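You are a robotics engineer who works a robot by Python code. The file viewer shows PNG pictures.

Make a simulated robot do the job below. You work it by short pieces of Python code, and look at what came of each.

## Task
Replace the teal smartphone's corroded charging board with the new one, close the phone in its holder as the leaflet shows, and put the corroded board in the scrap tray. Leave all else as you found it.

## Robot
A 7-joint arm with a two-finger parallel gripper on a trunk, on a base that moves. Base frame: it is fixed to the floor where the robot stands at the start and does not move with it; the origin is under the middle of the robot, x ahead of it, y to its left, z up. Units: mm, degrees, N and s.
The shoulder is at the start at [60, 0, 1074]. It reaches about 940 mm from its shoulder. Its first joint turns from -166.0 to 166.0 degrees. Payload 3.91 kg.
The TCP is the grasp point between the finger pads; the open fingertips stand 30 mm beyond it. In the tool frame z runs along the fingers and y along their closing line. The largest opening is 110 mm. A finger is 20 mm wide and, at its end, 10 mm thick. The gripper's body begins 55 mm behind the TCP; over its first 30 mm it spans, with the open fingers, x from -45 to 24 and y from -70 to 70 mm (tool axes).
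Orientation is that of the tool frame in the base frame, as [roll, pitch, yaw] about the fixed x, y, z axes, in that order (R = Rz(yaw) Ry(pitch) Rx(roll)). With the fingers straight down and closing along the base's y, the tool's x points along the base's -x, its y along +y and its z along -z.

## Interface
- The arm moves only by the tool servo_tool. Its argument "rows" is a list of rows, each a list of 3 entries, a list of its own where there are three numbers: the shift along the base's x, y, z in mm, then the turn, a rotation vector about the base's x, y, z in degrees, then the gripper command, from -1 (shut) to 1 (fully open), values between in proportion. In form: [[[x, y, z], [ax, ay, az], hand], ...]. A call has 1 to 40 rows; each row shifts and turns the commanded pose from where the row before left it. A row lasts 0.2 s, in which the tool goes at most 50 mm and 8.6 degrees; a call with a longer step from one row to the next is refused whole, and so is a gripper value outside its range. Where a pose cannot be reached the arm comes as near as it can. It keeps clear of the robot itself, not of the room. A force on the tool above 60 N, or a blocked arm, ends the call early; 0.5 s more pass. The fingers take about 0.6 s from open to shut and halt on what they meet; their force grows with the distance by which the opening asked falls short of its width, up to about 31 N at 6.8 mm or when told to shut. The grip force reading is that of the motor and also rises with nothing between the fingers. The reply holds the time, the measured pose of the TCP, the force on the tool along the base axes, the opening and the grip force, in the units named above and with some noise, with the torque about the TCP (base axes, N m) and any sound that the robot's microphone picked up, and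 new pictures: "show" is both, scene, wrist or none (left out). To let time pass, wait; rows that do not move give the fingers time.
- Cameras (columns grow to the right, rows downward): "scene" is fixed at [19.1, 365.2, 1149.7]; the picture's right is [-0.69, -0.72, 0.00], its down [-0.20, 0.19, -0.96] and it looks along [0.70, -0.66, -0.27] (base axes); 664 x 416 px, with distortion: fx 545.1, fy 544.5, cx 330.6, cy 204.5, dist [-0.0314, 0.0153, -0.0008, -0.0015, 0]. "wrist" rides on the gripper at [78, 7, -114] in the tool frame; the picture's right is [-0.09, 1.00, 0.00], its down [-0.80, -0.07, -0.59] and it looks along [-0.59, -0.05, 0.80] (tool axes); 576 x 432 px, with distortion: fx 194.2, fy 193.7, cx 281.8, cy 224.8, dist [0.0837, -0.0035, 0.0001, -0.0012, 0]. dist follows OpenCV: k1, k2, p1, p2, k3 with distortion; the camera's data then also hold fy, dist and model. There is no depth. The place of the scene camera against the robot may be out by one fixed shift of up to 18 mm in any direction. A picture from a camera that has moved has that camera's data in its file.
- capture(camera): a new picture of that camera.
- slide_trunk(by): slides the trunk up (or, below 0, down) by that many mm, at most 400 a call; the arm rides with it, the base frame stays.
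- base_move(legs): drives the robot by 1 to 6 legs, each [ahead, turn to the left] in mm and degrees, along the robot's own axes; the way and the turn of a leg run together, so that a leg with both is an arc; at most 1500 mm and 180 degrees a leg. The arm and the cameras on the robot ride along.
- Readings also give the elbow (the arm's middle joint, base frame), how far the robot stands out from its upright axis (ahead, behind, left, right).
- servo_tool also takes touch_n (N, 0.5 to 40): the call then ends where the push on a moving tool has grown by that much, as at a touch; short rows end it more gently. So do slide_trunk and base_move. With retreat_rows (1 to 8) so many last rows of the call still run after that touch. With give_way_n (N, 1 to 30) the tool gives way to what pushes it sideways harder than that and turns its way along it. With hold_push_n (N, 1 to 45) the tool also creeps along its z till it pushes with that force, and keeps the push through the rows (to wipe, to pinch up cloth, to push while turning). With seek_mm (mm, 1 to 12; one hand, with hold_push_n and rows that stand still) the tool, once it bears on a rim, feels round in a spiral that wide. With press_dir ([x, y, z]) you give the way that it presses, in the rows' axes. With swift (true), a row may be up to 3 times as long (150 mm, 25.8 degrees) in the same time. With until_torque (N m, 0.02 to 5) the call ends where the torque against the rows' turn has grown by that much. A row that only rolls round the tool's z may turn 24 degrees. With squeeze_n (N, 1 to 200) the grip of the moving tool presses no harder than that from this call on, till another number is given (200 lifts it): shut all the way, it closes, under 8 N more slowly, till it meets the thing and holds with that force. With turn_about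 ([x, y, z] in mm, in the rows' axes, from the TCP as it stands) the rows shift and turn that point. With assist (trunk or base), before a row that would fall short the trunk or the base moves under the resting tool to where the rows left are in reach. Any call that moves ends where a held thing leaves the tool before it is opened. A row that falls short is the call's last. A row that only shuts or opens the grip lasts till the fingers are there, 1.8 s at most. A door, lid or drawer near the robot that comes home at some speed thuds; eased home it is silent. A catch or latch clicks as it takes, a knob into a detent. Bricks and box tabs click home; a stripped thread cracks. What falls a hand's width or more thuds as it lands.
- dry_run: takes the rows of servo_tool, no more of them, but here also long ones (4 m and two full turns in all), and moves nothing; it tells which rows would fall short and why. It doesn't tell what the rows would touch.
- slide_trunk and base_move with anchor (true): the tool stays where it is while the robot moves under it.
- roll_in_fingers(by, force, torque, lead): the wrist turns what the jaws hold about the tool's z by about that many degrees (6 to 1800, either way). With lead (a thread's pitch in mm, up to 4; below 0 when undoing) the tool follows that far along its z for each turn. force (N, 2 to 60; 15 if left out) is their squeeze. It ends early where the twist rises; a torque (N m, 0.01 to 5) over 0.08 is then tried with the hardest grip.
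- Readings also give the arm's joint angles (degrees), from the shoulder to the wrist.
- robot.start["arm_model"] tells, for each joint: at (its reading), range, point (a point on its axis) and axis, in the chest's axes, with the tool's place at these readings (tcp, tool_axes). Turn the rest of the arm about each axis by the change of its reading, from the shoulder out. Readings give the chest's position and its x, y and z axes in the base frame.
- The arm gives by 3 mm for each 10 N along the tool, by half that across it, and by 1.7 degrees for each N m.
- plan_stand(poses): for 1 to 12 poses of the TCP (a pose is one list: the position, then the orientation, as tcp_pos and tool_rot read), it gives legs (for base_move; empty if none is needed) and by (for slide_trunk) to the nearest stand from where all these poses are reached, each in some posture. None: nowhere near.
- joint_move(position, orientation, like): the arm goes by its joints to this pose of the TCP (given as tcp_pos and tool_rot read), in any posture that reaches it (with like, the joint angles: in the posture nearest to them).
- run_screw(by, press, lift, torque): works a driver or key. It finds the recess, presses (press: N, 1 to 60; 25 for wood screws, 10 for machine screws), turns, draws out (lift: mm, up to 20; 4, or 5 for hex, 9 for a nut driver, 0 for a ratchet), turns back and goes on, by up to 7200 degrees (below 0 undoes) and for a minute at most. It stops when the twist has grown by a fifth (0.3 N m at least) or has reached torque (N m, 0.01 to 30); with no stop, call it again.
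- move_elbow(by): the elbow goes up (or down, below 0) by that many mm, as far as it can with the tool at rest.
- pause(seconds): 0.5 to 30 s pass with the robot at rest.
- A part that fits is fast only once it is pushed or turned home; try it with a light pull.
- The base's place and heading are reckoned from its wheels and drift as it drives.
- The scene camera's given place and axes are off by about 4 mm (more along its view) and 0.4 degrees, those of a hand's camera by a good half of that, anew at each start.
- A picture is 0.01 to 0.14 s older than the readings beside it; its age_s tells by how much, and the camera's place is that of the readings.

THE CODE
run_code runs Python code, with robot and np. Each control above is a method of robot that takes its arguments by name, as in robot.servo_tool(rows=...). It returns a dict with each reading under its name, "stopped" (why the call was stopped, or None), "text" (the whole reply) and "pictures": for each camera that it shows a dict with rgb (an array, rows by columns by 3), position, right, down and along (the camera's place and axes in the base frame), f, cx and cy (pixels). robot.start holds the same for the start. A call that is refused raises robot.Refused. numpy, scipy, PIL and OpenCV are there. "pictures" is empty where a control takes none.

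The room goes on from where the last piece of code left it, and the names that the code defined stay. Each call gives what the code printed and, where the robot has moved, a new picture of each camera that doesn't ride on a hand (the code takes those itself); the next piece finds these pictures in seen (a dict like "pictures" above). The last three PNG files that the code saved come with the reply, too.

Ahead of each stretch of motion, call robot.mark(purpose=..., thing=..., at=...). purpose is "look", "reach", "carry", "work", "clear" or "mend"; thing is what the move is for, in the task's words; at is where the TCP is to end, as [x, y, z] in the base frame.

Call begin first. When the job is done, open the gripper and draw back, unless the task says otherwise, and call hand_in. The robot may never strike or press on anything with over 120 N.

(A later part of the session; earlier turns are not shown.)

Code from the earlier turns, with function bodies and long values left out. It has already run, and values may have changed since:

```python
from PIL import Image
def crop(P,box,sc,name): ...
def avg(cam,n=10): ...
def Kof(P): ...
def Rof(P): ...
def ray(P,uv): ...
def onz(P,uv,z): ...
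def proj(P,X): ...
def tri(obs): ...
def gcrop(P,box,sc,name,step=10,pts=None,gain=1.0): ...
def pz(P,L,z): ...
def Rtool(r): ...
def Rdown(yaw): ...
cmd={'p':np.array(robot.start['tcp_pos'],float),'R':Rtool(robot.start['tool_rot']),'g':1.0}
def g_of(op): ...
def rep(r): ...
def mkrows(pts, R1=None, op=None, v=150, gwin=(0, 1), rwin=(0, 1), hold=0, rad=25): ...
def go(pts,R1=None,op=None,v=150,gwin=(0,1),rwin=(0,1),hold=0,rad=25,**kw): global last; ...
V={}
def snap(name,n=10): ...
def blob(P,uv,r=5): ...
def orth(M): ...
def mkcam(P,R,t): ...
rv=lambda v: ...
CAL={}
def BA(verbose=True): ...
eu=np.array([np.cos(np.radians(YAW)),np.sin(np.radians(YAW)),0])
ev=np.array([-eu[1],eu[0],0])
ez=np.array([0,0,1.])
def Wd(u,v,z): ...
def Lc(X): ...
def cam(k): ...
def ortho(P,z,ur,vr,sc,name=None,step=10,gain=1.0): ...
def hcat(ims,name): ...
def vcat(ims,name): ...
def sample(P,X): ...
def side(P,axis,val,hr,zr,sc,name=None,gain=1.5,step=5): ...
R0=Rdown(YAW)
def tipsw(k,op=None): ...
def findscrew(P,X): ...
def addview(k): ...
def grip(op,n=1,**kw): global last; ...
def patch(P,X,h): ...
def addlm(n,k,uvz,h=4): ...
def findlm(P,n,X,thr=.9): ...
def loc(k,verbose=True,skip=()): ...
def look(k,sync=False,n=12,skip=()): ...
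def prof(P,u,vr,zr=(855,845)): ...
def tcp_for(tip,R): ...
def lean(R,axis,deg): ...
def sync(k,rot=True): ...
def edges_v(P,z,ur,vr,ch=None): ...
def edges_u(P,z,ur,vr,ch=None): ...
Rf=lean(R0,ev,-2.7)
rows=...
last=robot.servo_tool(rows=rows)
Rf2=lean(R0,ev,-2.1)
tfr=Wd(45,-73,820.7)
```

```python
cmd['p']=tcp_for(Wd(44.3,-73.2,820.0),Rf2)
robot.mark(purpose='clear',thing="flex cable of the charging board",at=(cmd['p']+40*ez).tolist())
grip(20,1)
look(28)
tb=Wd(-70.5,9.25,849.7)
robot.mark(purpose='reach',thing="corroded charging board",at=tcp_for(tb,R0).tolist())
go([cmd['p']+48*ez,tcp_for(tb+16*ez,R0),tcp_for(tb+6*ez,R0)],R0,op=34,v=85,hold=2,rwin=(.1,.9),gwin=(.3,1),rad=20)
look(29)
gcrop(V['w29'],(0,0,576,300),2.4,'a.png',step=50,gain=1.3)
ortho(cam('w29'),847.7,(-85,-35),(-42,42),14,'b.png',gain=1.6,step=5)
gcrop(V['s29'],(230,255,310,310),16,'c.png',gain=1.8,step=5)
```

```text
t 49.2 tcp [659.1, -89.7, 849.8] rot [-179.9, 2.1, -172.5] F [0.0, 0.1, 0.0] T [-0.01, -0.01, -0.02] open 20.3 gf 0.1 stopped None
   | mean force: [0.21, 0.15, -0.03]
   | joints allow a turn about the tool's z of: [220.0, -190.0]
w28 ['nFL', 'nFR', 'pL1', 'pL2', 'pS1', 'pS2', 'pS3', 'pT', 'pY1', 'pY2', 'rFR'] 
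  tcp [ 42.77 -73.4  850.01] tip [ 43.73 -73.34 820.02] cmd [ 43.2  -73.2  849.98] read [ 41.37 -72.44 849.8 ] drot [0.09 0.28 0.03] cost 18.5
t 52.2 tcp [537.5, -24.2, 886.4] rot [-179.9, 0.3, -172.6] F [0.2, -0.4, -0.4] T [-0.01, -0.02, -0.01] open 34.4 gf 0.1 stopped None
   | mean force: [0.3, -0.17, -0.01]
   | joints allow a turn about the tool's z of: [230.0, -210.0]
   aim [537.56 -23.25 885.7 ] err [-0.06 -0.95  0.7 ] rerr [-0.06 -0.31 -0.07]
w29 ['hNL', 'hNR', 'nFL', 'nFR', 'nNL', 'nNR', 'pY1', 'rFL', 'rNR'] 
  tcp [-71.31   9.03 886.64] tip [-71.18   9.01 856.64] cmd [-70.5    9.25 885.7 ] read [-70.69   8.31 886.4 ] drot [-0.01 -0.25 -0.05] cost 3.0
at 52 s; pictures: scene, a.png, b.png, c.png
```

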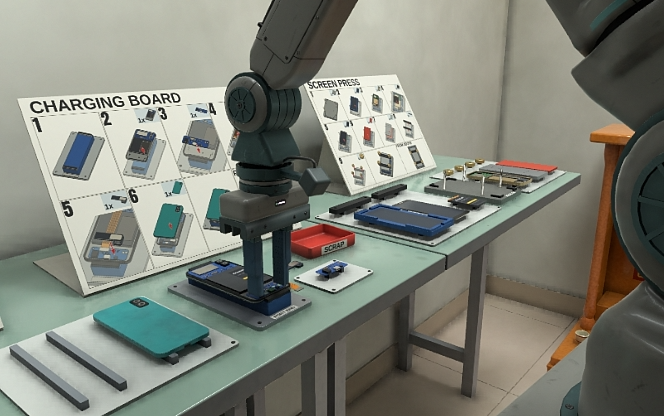

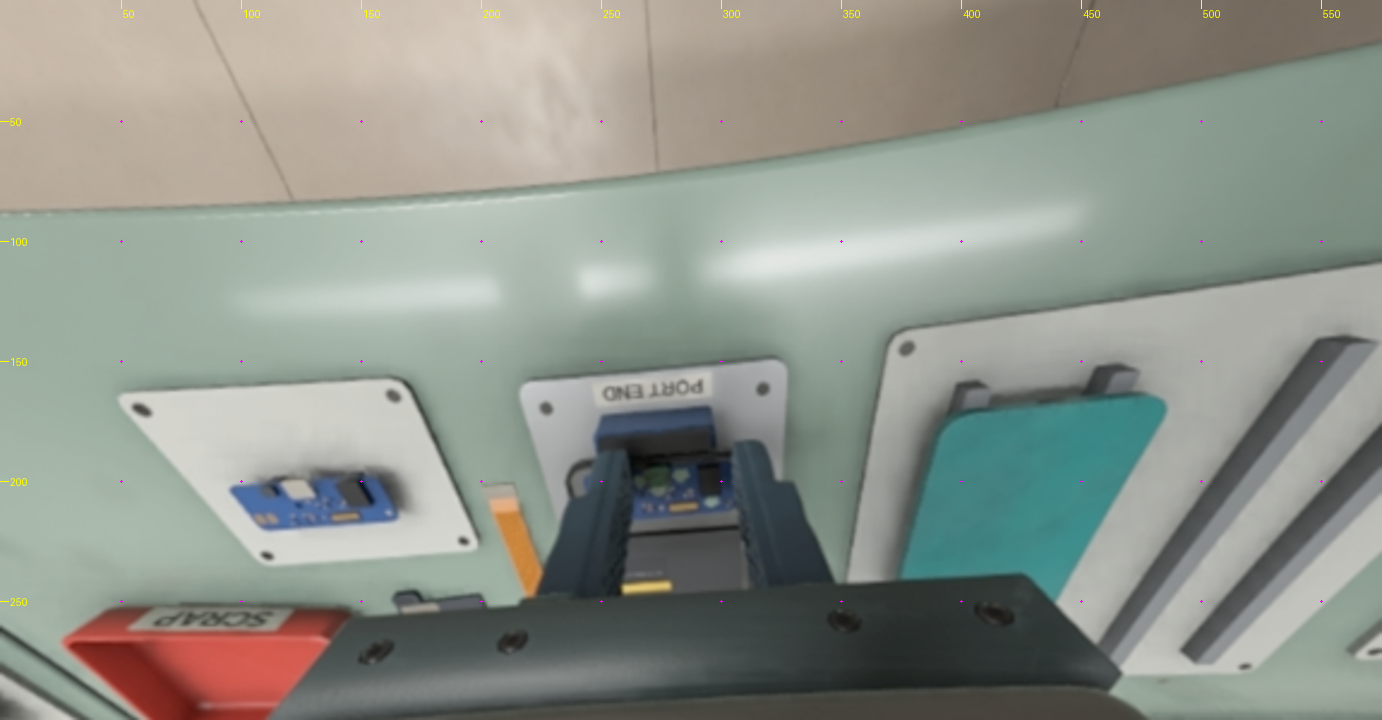

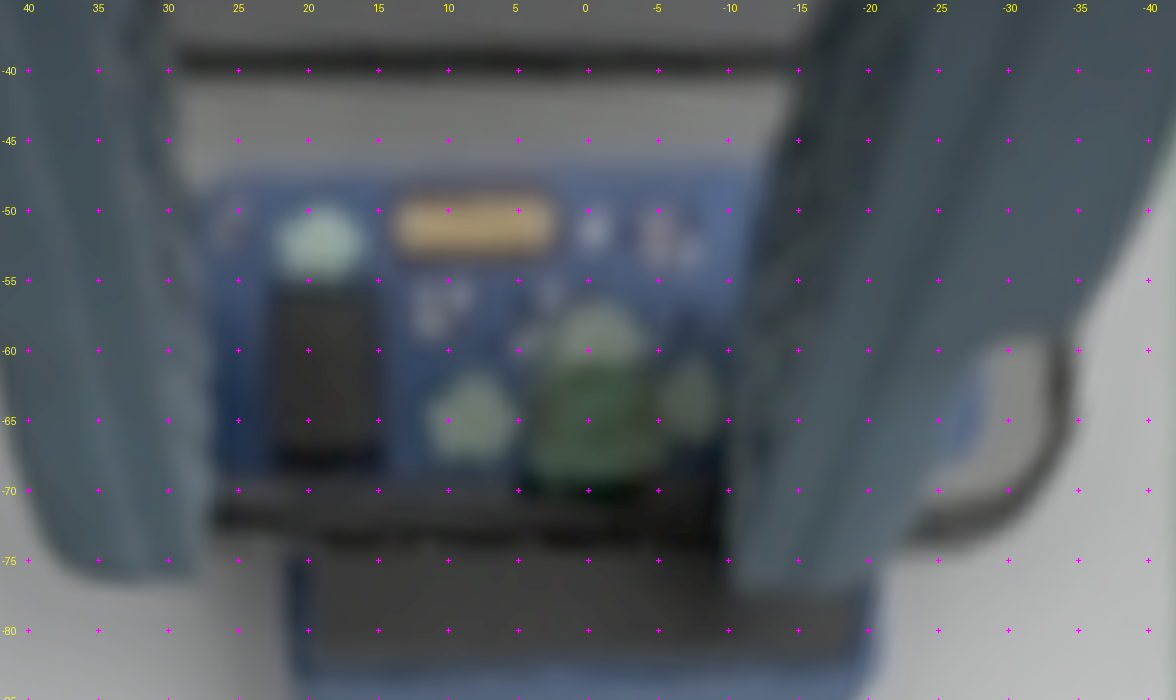

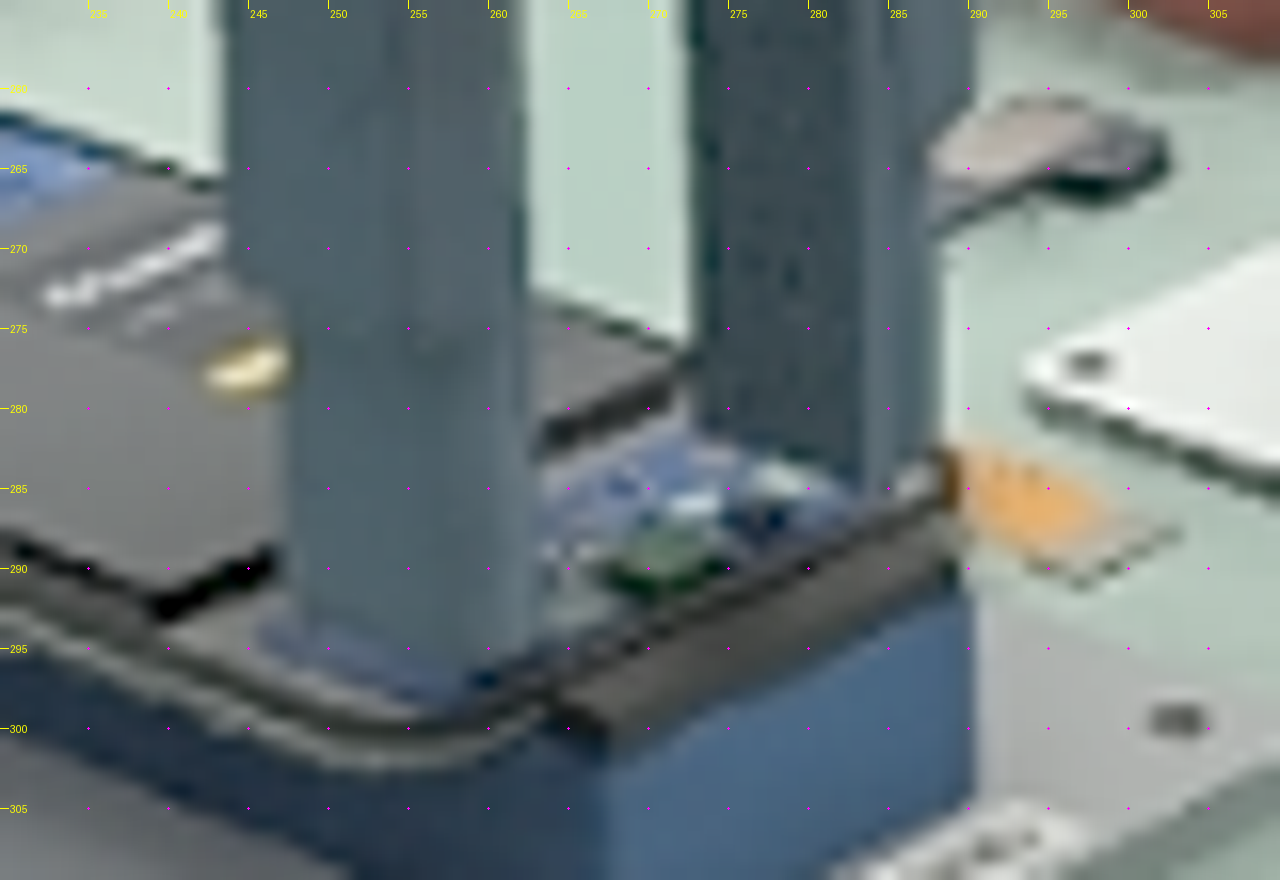

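```python
cmd['p']=cmd['p']+0.5*ez-0.8*eu
go([tcp_for(tb+3*ez,R0),tcp_for(tb-1.2*ez,R0)],v=6,hold=3,touch_n=2.5,rad=1)
look(30)
ortho(cam('w30'),850,(-85,-35),(-42,42),14,'b.png',gain=1.8,step=5)
gcrop(V['s30'],(230,255,310,310),16,'c.png',gain=1.8,step=5)
```

```text
t 54.1 tcp [536.6, -23.6, 880.9] rot [-179.8, 0.3, -172.6] F [0.1, -0.8, 0.8] T [-0.02, 0.01, 0.0] open 34.4 gf 0.0 stopped stopped in row 7: the force on the tool changed by as much as was asked; the commanded pose now lies on the row's line, as far along as the tool got
   | joints allow a turn about the tool's z of: [230.0, -210.0]
   | stopped in row 7: the force on the tool changed by as much as was asked; the commanded pose now lies on the row's line, as far along as the tool got
   aim [537.56 -23.25 878.5 ] err [-0.96 -0.35  2.4 ] rerr [-0.16 -0.32 -0.07]
w30 ['hNL', 'hNR', 'nFL', 'nFR', 'nNL', 'nNR', 'pY1', 'rFL', 'rNR'] 
  tcp [-70.14   9.52 880.53] tip [-70.04   9.49 850.53] cmd [-71.5    9.03 880.9 ] read [-71.5    9.03 880.9 ] drot [-0.02 -0.2  -0.05] cost 7.6
at 54 s; pictures: scene, b.png, c.png
```

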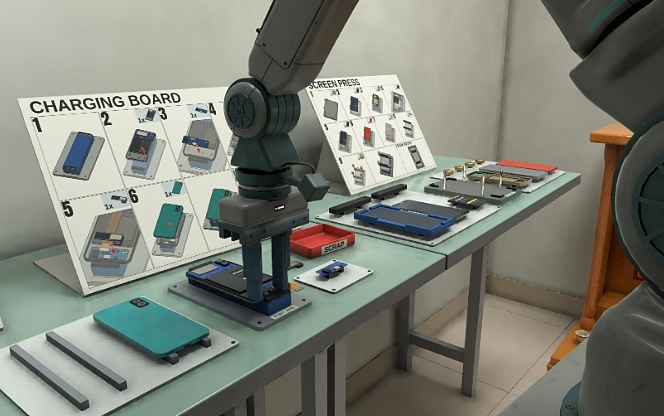

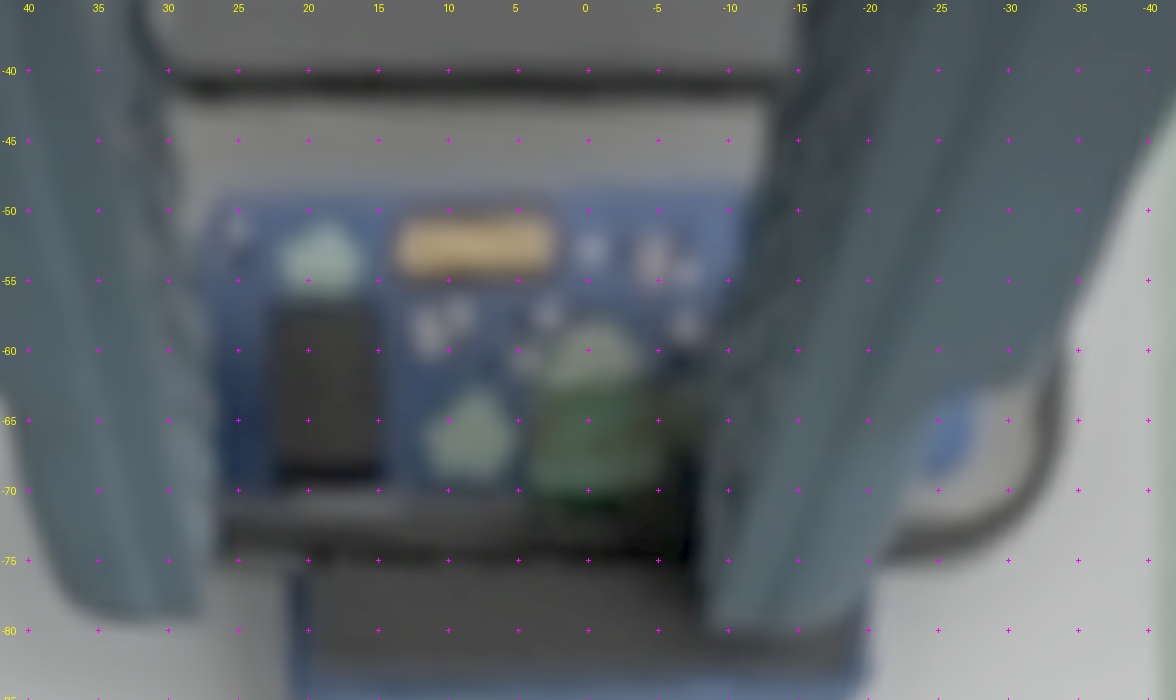

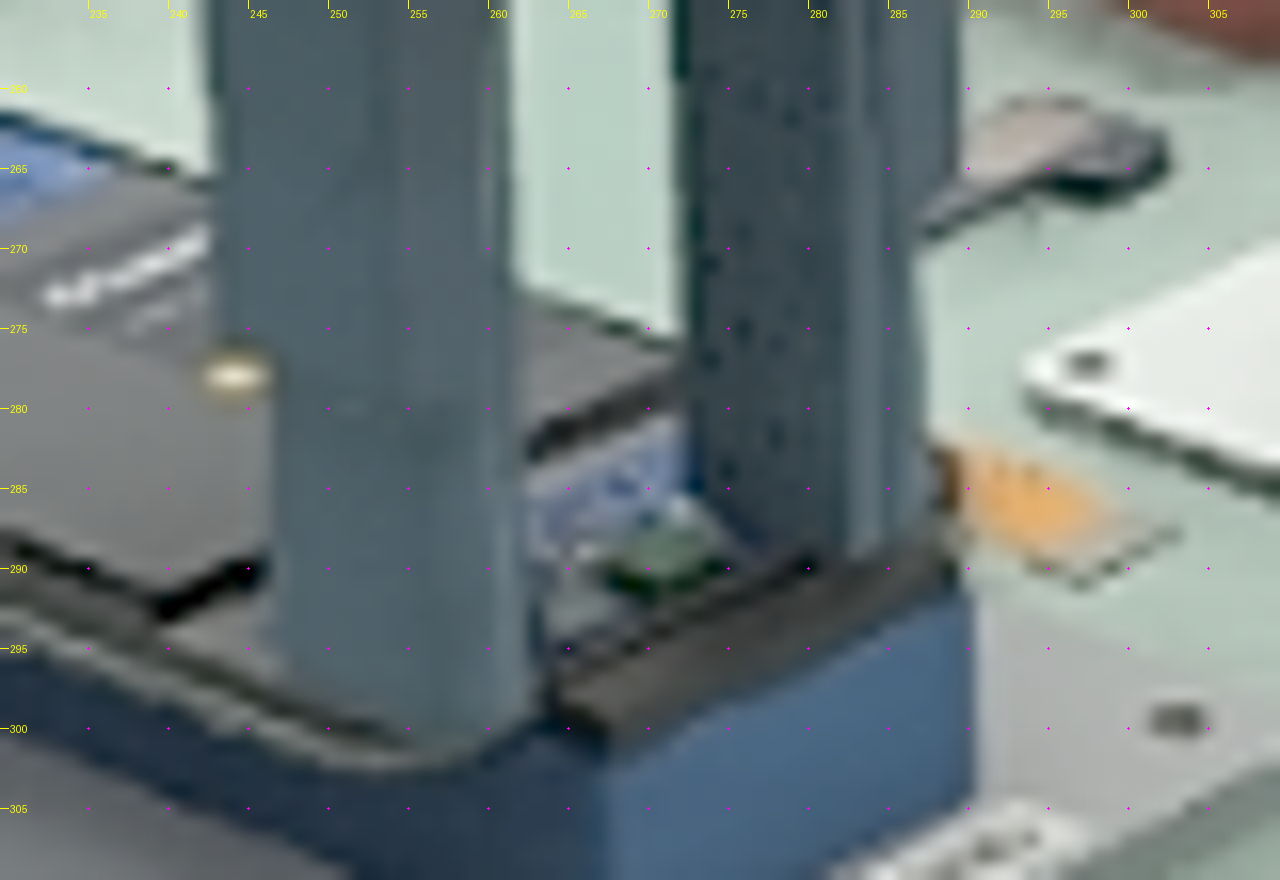

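```python
cmd['p']=tcp_for(Wd(-70.3,9.4,850.3),R0)
robot.mark(purpose='work',thing="corroded charging board",at=(cmd['p']+12*ez).tolist())
def seatgrip(d,n=3,**kw):
    global last
    rows=[[list(map(float,d)),[0,0,0],cmd['g']]]+[[[0,0,0],[0,0,0],-1]]*n
    last=robot.servo_tool(rows=rows,**kw); rep(last); cmd['p']=cmd['p']+d; cmd['g']=-1
seatgrip(-0.7*ez-0.2*ev)
look(31)
ortho(cam('w31'),850,(-85,-35),(-42,42),14,'b.png',gain=1.8,step=5)
```

```text
t 55.1 tcp [539.1, -24.3, 880.8] rot [-179.9, 0.3, -172.5] F [-0.4, 1.2, 0.7] T [0.03, 0.01, 0.03] open 26.3 gf 31.1 stopped None
   | mean force: [-0.16, 1.18, 0.5]
   | joints allow a turn about the tool's z of: [230.0, -210.0]
w31 ['hNL', 'hNR', 'nFL', 'nFR', 'nNL', 'nNR', 'pY1', 'rFL', 'rNR'] 
  tcp [-69.48   9.12 880.53] tip [-69.36   9.11 850.53] cmd [-70.3   9.2 879.6] read [-69.11   8.01 880.8 ] drot [ 0.01 -0.23  0.01] cost 6.2
at 55 s; pictures: scene, b.png
```

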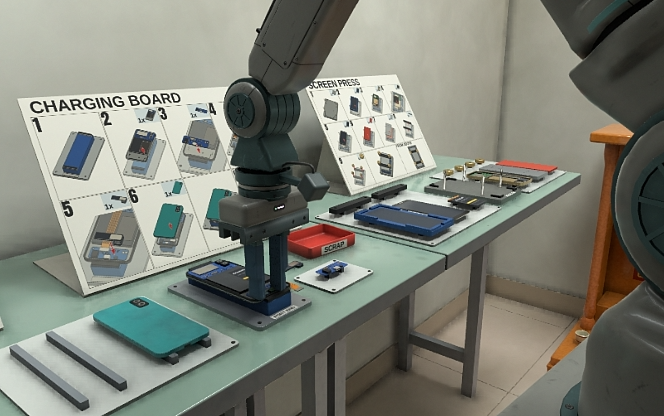

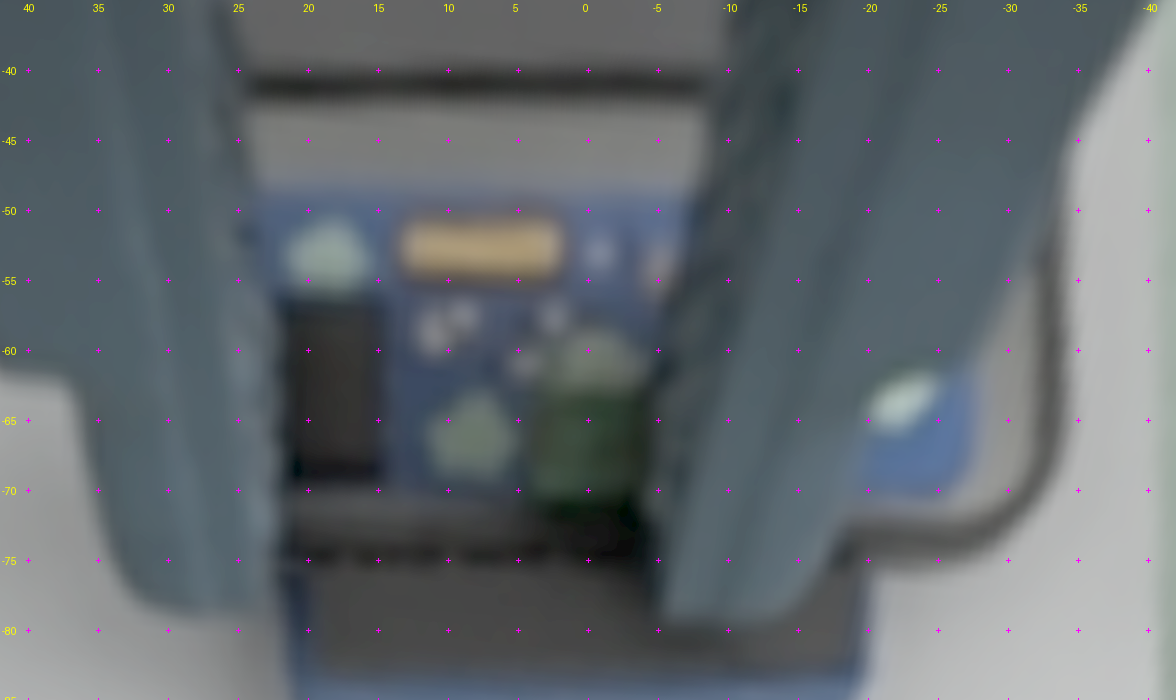

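```python
go(cmd['p']+13*ez,v=9,hold=2)
look(32)
dz=CAL['T']['w32'][1][2]-880.5
vcat([ortho(cam('w31'),847.9,(-80,-35),(-42,42),12,gain=1.8,step=5),ortho(cam('w32'),847.9+dz,(-80,-35),(-42,42),12,gain=1.8,step=5)],'b.png')
gcrop(V['s32'],(230,255,310,310),16,'c.png',gain=1.8,step=5)
hcat([ortho(cam(k),838,(-10,130),(-300,-150),3,step=20) for k in ('w2','w5','s0')],'a.png')
```

```text
t 57.2 tcp [537.0, -24.3, 893.8] rot [-179.8, 0.3, -172.6] F [1.0, 0.1, -0.4] T [-0.02, -0.01, -0.01] open 26.3 gf 31.3 stopped None
   | mean force: [0.05, 0.01, -0.24]
   | joints allow a turn about the tool's z of: [230.0, -210.0]
   aim [537.77 -23.27 892.6 ] err [-0.77 -1.03  1.2 ] rerr [-0.16 -0.32 -0.07]
w32 ['hNL', 'hNR', 'nFL', 'nFR', 'nNL', 'nNR', 'pY1', 'rFL', 'rNR', 'rX'] 
  tcp [-69.83   9.96 893.56] tip [-69.73   9.93 863.56] cmd [-70.3   9.2 892.6] read [-71.2    8.28 893.8 ] drot [-0.03 -0.21 -0.03] cost 5.9
at 57 s; pictures: scene, b.png, c.png, a.png
```

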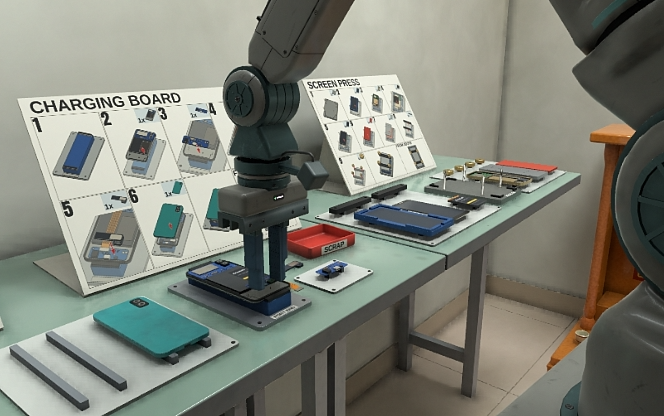

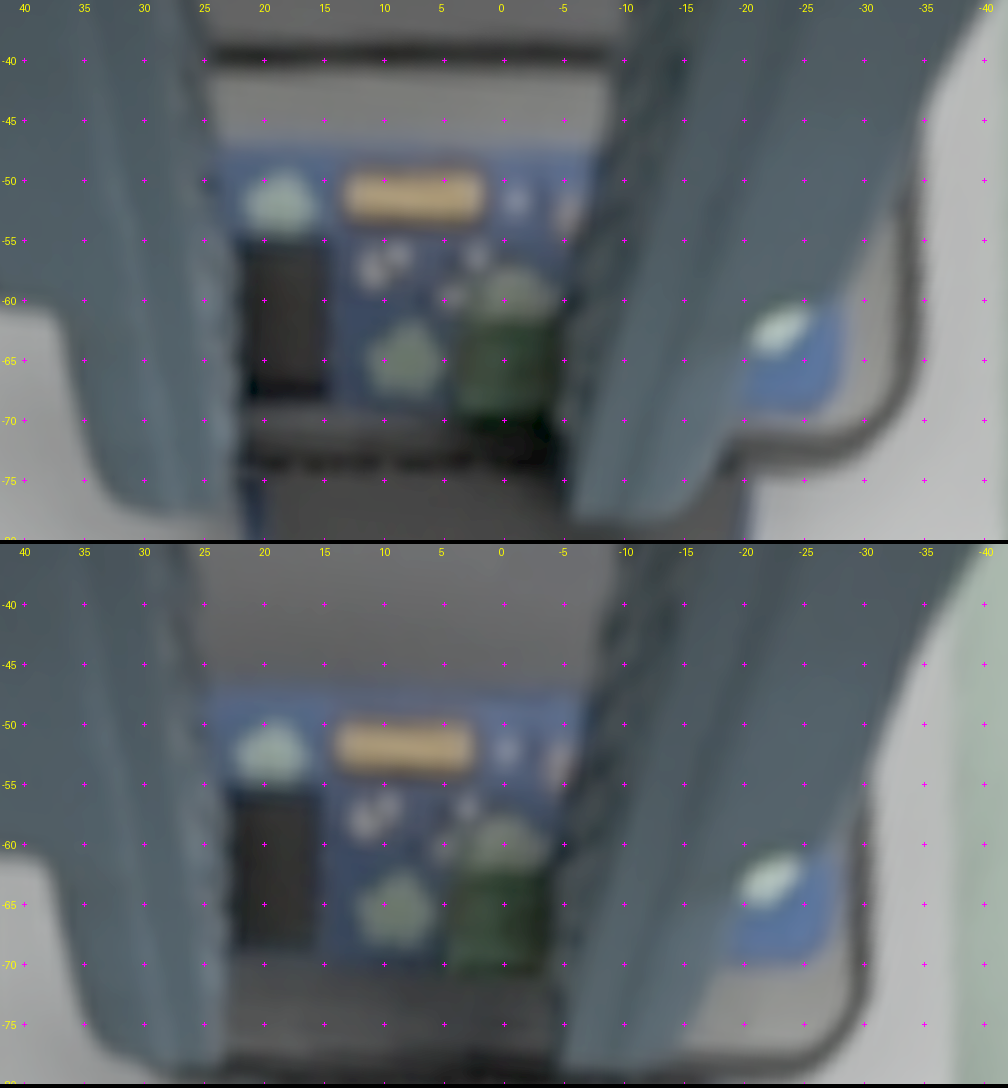

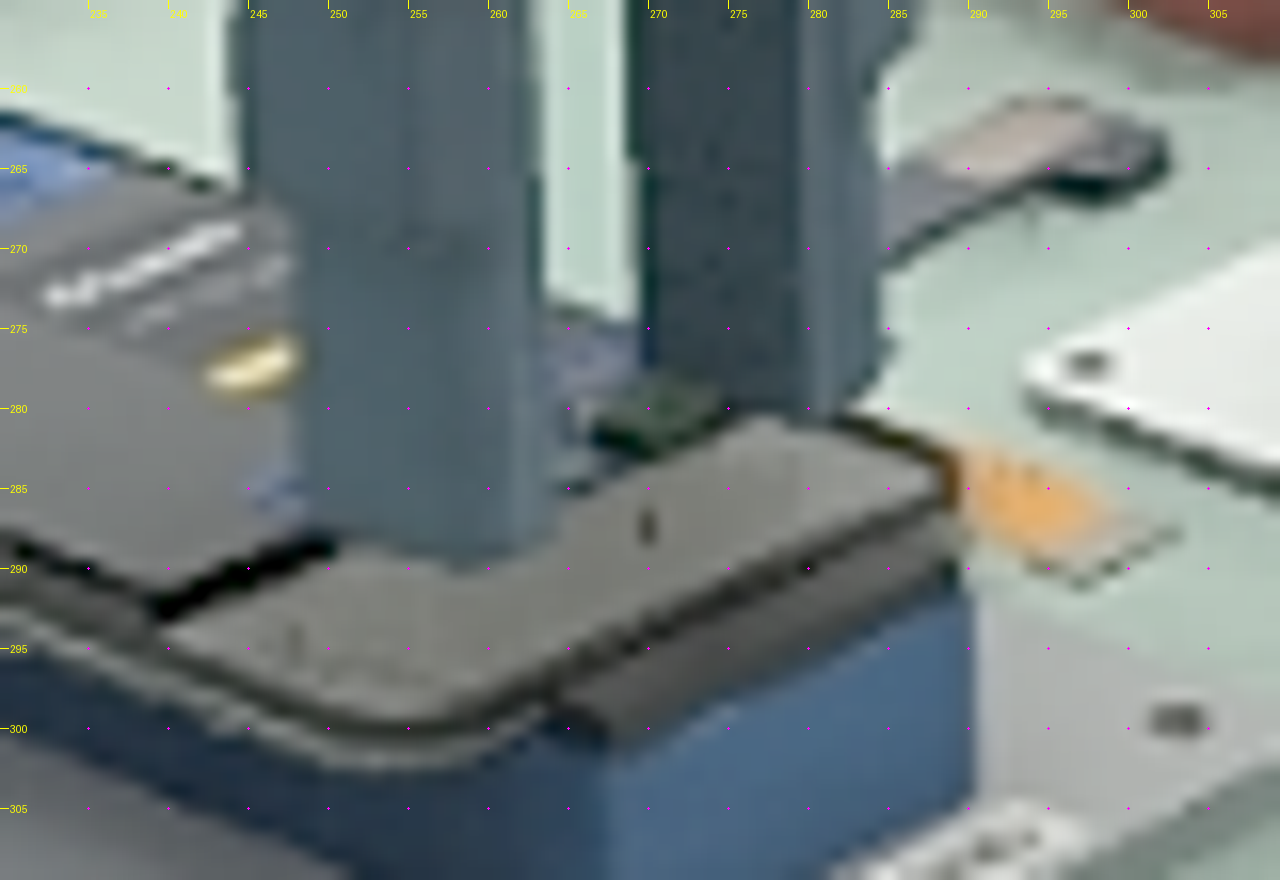

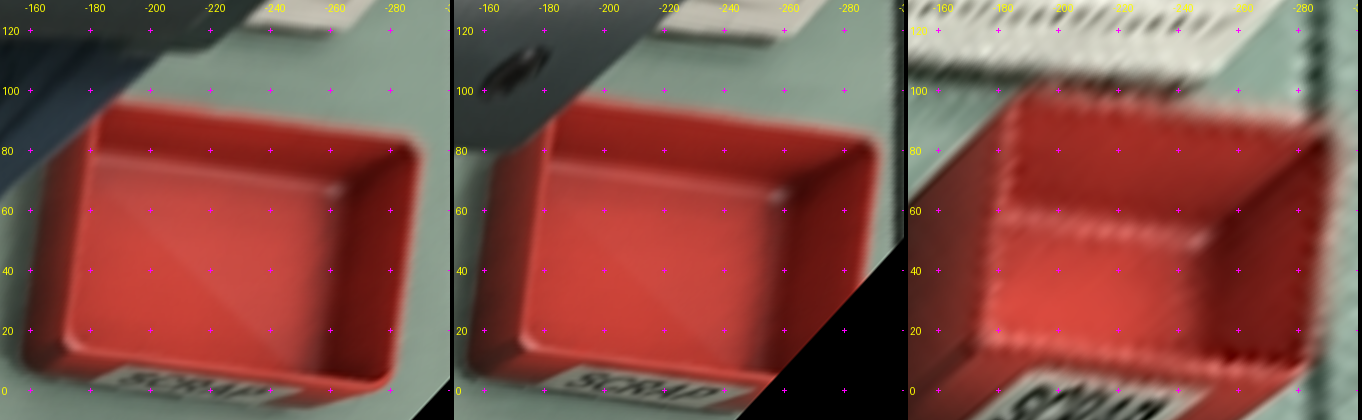

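```python
tt=Wd(36,-219,825.5)
cmd['p']=cmd['p']+0.7*ez
robot.mark(purpose='carry',thing="corroded charging board",at=tcp_for(tt,R0).tolist())
go([tcp_for(Wd(-50,-30,872),R0),tcp_for(Wd(36,-219,868),R0),tcp_for(tt+4*ez,R0)],v=110,rad=25)
go(tcp_for(tt-2.5*ez,R0),v=7,hold=2,touch_n=2)
look(33)
gcrop(V['w33'],(0,0,576,300),2.4,'a.png',step=50,gain=1.3,pts=proj(cam('w33'),list(CAL['L'].values())))
```

```text
t 60.3 tcp [672.7, -236.1, 859.1] rot [-179.8, 0.2, -172.6] F [0.0, 0.1, -0.1] T [0.0, 0.0, 0.0] open 26.3 gf 31.1 stopped None
   | joints allow a turn about the tool's z of: [220.0, -170.0]
   aim [ 672.83 -235.72  859.5 ] err [-0.13 -0.38 -0.4 ] rerr [-0.17 -0.22 -0.07]
t 61.5 tcp [672.5, -235.9, 857.3] rot [-179.8, 0.3, -172.6] F [0.2, -0.1, 1.1] T [-0.05, 0.0, 0.0] open 26.3 gf 31.2 stopped stopped in row 4: the force on the tool changed by as much as was asked; the commanded pose now lies on the row's line, as far along as the tool got
   | joints allow a turn about the tool's z of: [220.0, -170.0]
   | stopped in row 4: the force on the tool changed by as much as was asked; the commanded pose now lies on the row's line, as far along as the tool got
   aim [ 672.83 -235.72  853.  ] err [-0.33 -0.18  4.3 ] rerr [-0.16 -0.32 -0.07]
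w33 ['nFL', 'nFR', 'hFR'] 
  tcp [  36.6  -220.13  856.41] tip [  36.74 -220.12  826.41] cmd [  35.65 -219.14  857.3 ] read [  35.65 -219.14  857.3 ] drot [ 0.06 -0.26 -0.01] cost 1.7
at 62 s; pictures: scene, a.png
```

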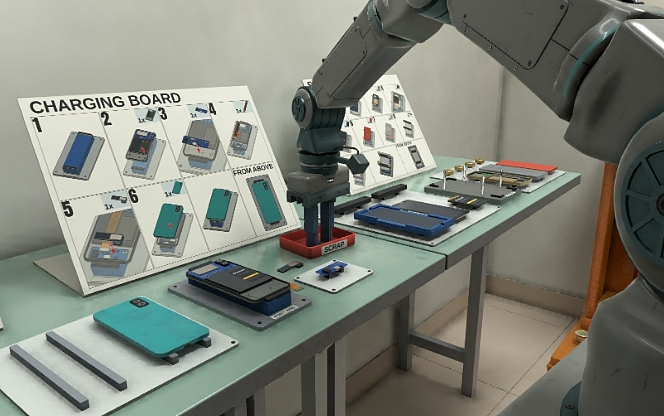

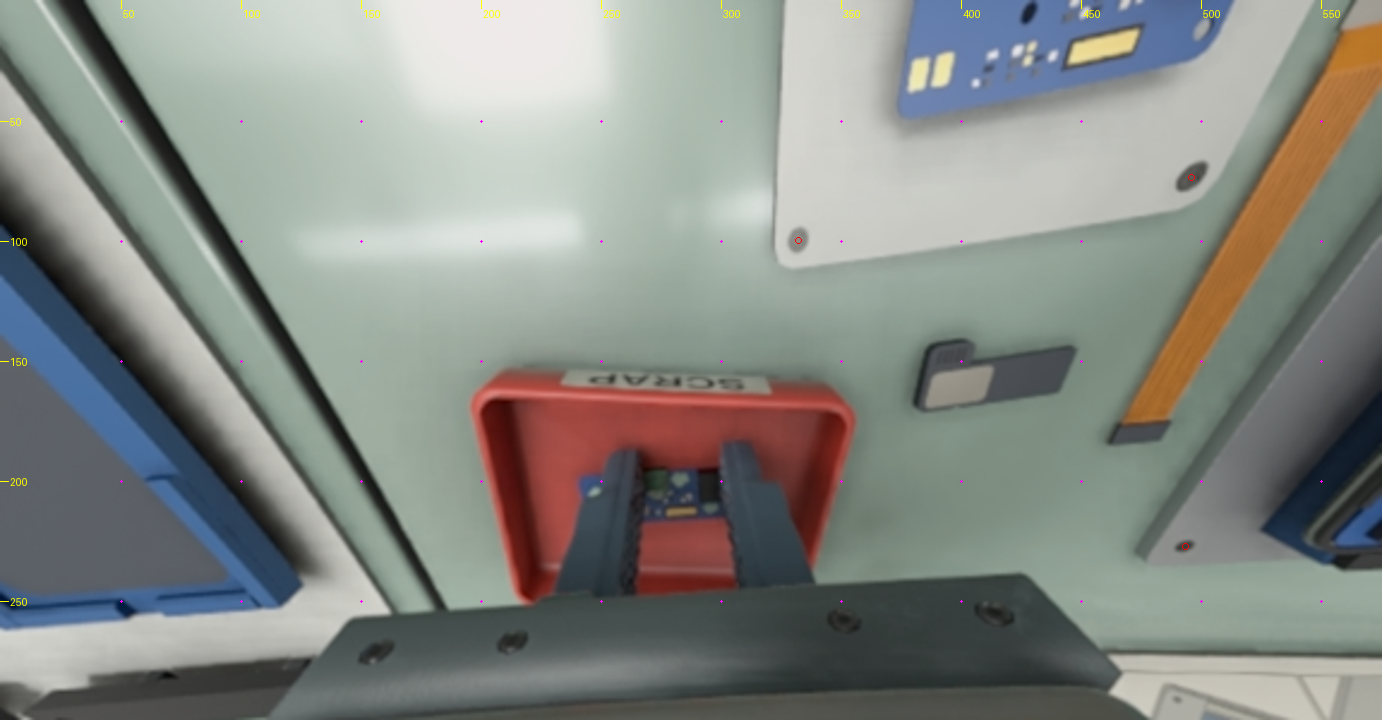

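```python
def grid(ims,n,name):
    w=max(i.width for i in ims)+4;h=max(i.height for i in ims)+4
    o=Image.new('RGB',(w*n,h*((len(ims)+n-1)//n)))
    for j,i in enumerate(ims): o.paste(i,(w*(j%n),h*(j//n)))
    o.save(name)
grid([ortho(cam(k),833.3,(-72,-42),(-172,-108),10,gain=1.3,step=5) for k in ('w3','w9','w19','w27','w29','w33')],2,'a.png')
grid([ortho(cam(k),847.8,(-72,-42),(-32,32),10,gain=1.3,step=5) for k in ('w6','w9','w18','w23','w26','w30')],2,'b.png')
```

```text
at 62 s; pictures: a.png, b.png
```

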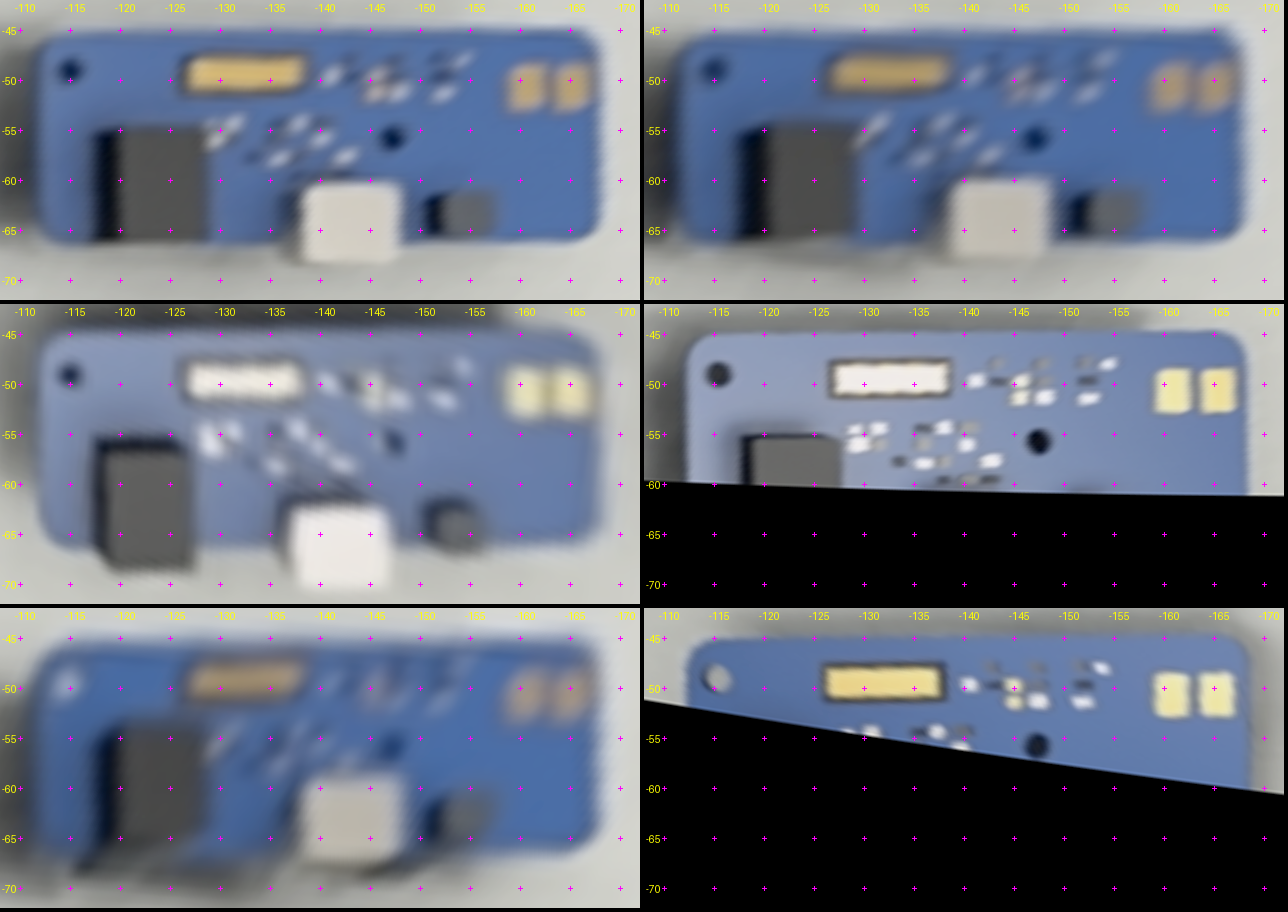

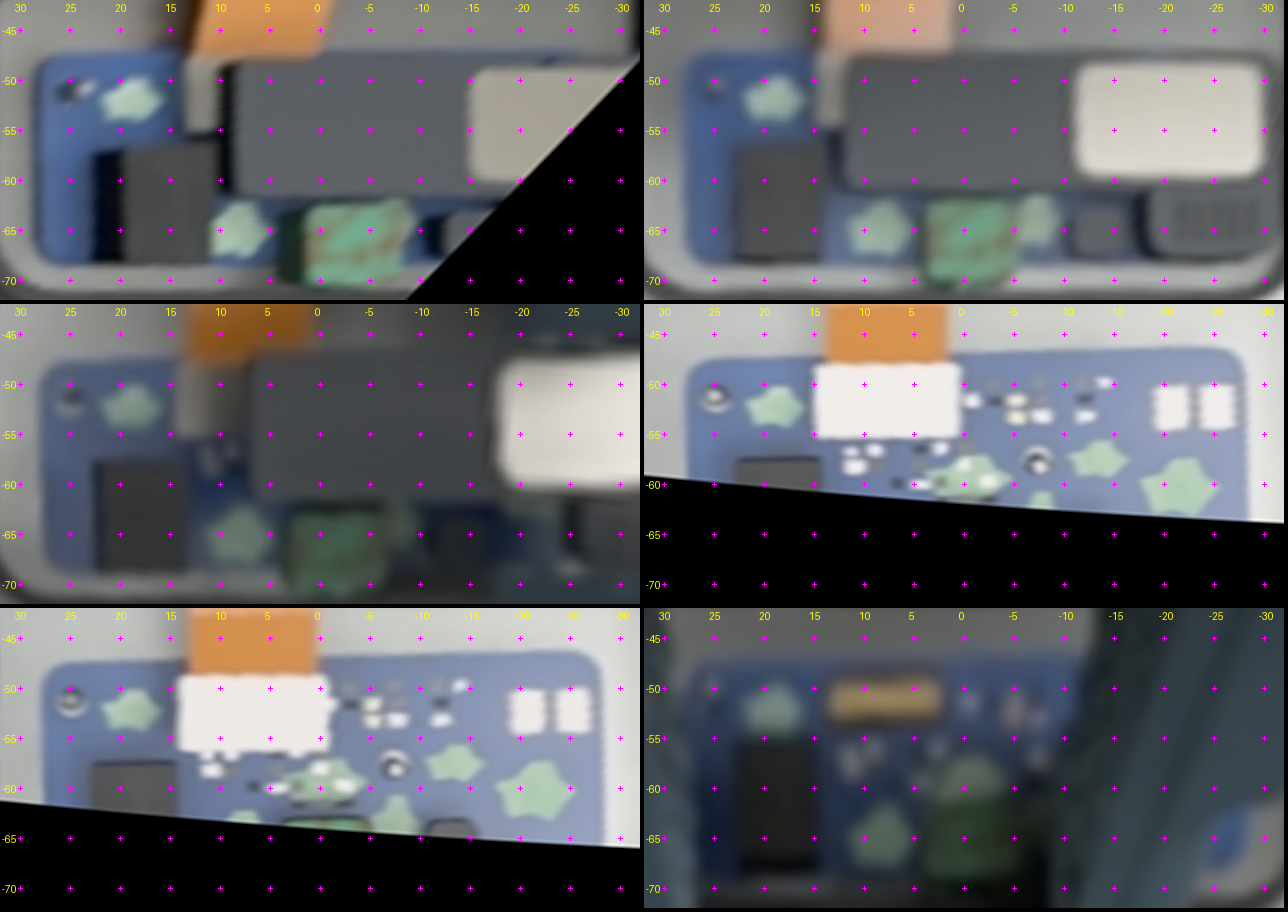

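```python
cmd['p']=tcp_for(Wd(36,-219,826.4),R0)
robot.mark(purpose='clear',thing="corroded charging board",at=(cmd['p']+30*ez).tolist())
grip(34,1)
tn=Wd(-67.8,-130.9,835.9)
cmd['R']=lean(R0,ev,-0.25)
robot.mark(purpose='reach',thing="new charging board",at=tcp_for(tn,R0).tolist())
go([cmd['p']+36*ez,tcp_for(tn+24*ez,R0),tcp_for(tn+5*ez,R0)],R0,v=80,hold=2,rad=18)
look(34)
gcrop(V['w34'],(0,0,576,300),2.4,'a.png',step=50,gain=1.3)
vcat([ortho(cam('w34'),836,(-85,-40),(-175,-100),12,gain=1.6,step=5),ortho(cam('w34'),847,(-80,-40),(-38,38),12,gain=1.2,step=5)],'b.png')
gcrop(V['s34'],(295,240,375,295),16,'c.png',gain=1.8,step=5)
```

```text
t 62.1 tcp [672.6, -236.0, 857.3] rot [-179.8, 0.3, -172.6] F [-0.3, -0.8, 0.2] T [-0.04, 0.01, 0.0] open 34.5 gf 0.0 stopped None
   | mean force: [0.04, 0.38, 0.54]
   | joints allow a turn about the tool's z of: [220.0, -170.0]
t 65.0 tcp [559.4, -161.7, 870.7] rot [-179.8, -0.5, -172.7] F [0.4, 0.1, -0.7] T [-0.03, 0.03, 0.0] open 34.5 gf 0.0 stopped None
   | mean force: [-0.17, -0.04, -0.08]
   | joints allow a turn about the tool's z of: [240.0, -190.0]
   aim [ 558.46 -161.86  870.9 ] err [ 0.94  0.16 -0.2 ] rerr [-0.26  0.47 -0.17]
w34 ['hNL', 'hNR', 'nNL', 'nNR', 'rFR'] 
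  tcp [ -66.94 -130.66  871.47] tip [ -67.14 -130.71  841.47] cmd [ -67.8 -130.9  870.9] read [ -66.85 -130.87  870.7 ] drot [-0.14  0.37 -0.05] cost 1.9
at 65 s; pictures: scene, a.png, b.png, c.png
```

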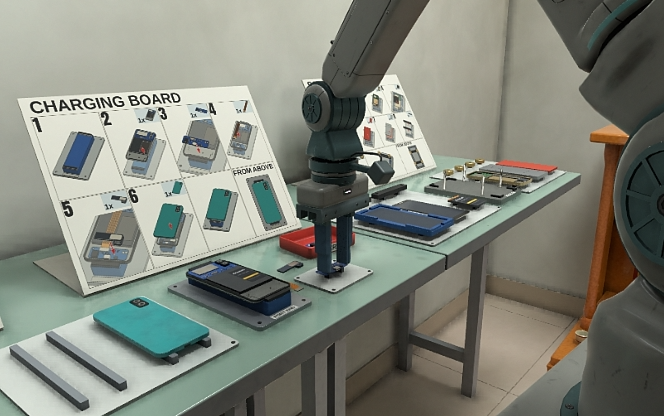

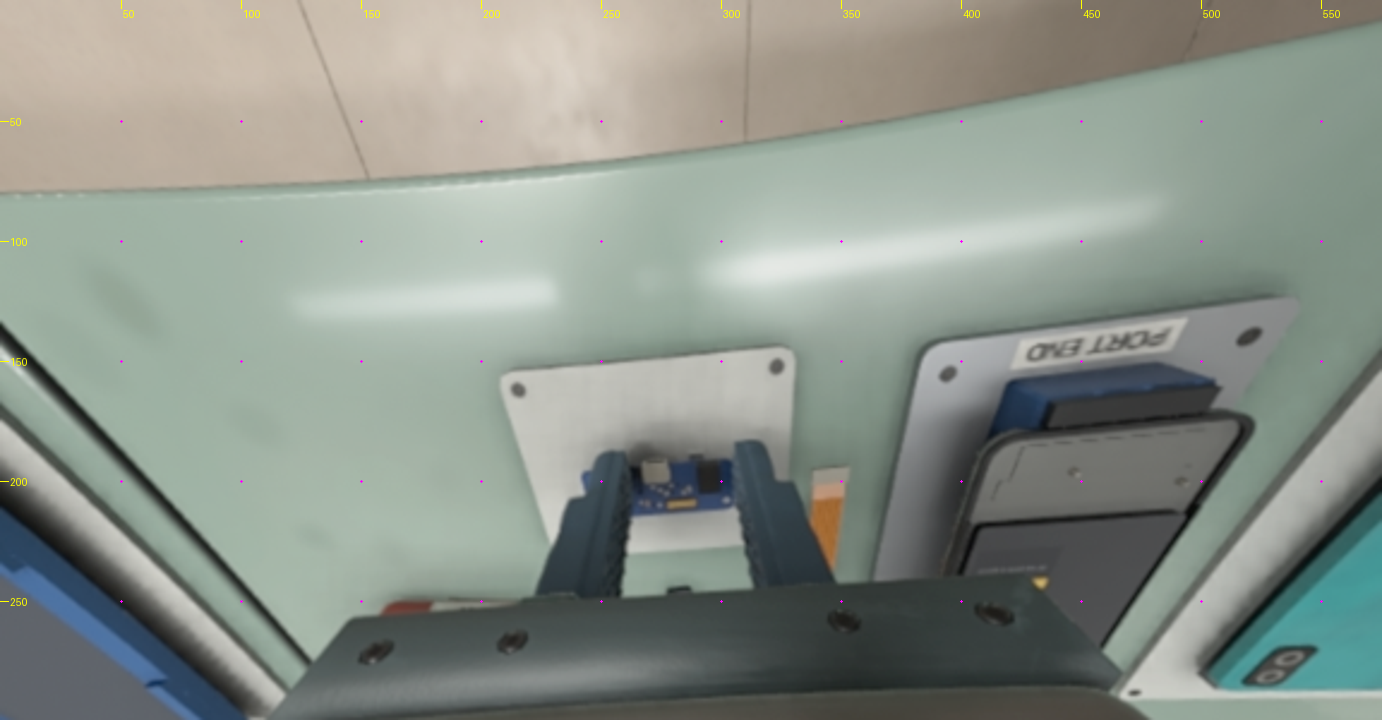

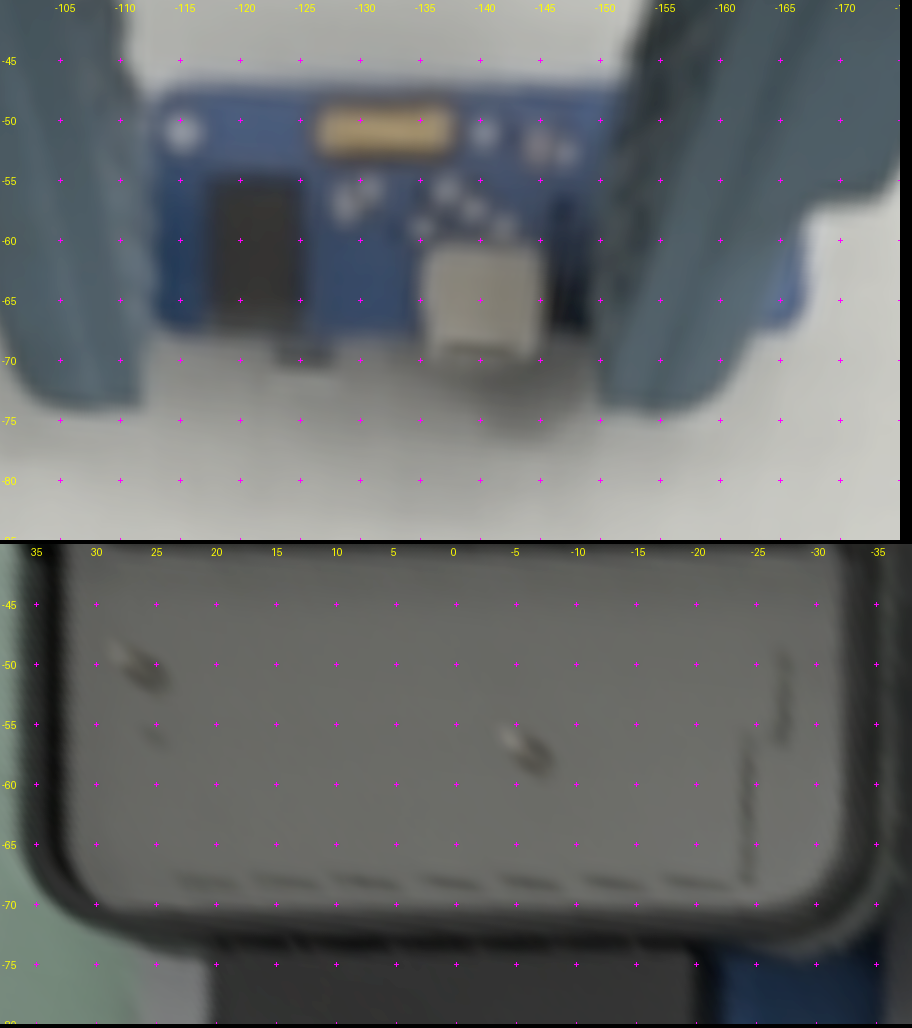

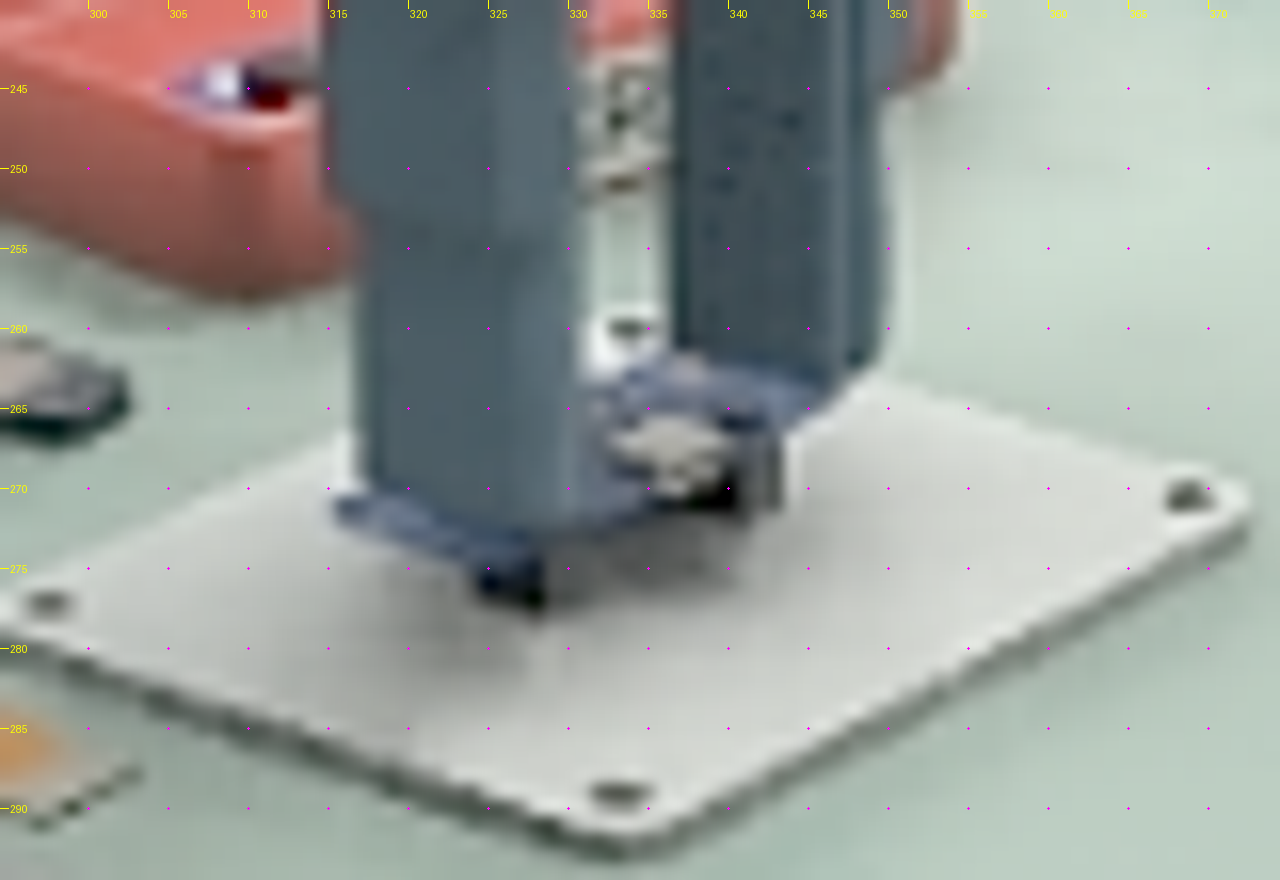

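```python
cmd['R']=lean(R0,ev,0.3); cmd['p']=cmd['p']+0.3*ez+0.8*eu
go([tcp_for(tn+3*ez,R0),tcp_for(tn-0.5*ez,R0)],R0,v=6,hold=3,rad=1)
look(35)
ortho(cam('w35'),836,(-85,-40),(-175,-100),12,'b.png',gain=1.6,step=5)
```

```text
t 66.7 tcp [558.4, -162.0, 865.7] rot [-179.8, -0.5, -172.7] F [0.4, 0.3, 0.0] T [-0.02, 0.05, -0.01] open 34.5 gf 0.1 stopped None
   | mean force: [-0.28, 0.23, -0.29]
   | joints allow a turn about the tool's z of: [240.0, -190.0]
   aim [ 558.46 -161.86  865.4 ] err [-0.06 -0.14  0.3 ] rerr [-0.26  0.47 -0.17]
w35 ['hNL', 'hNR', 'nNL', 'nNR', 'rFR'] 
  tcp [ -67.44 -130.74  866.12] tip [ -67.68 -130.78  836.12] cmd [ -67.8 -130.9  865.4] read [ -67.88 -131.03  865.7 ] drot [-0.13  0.44 -0.06] cost 2.8
at 67 s; pictures: scene, b.png
```

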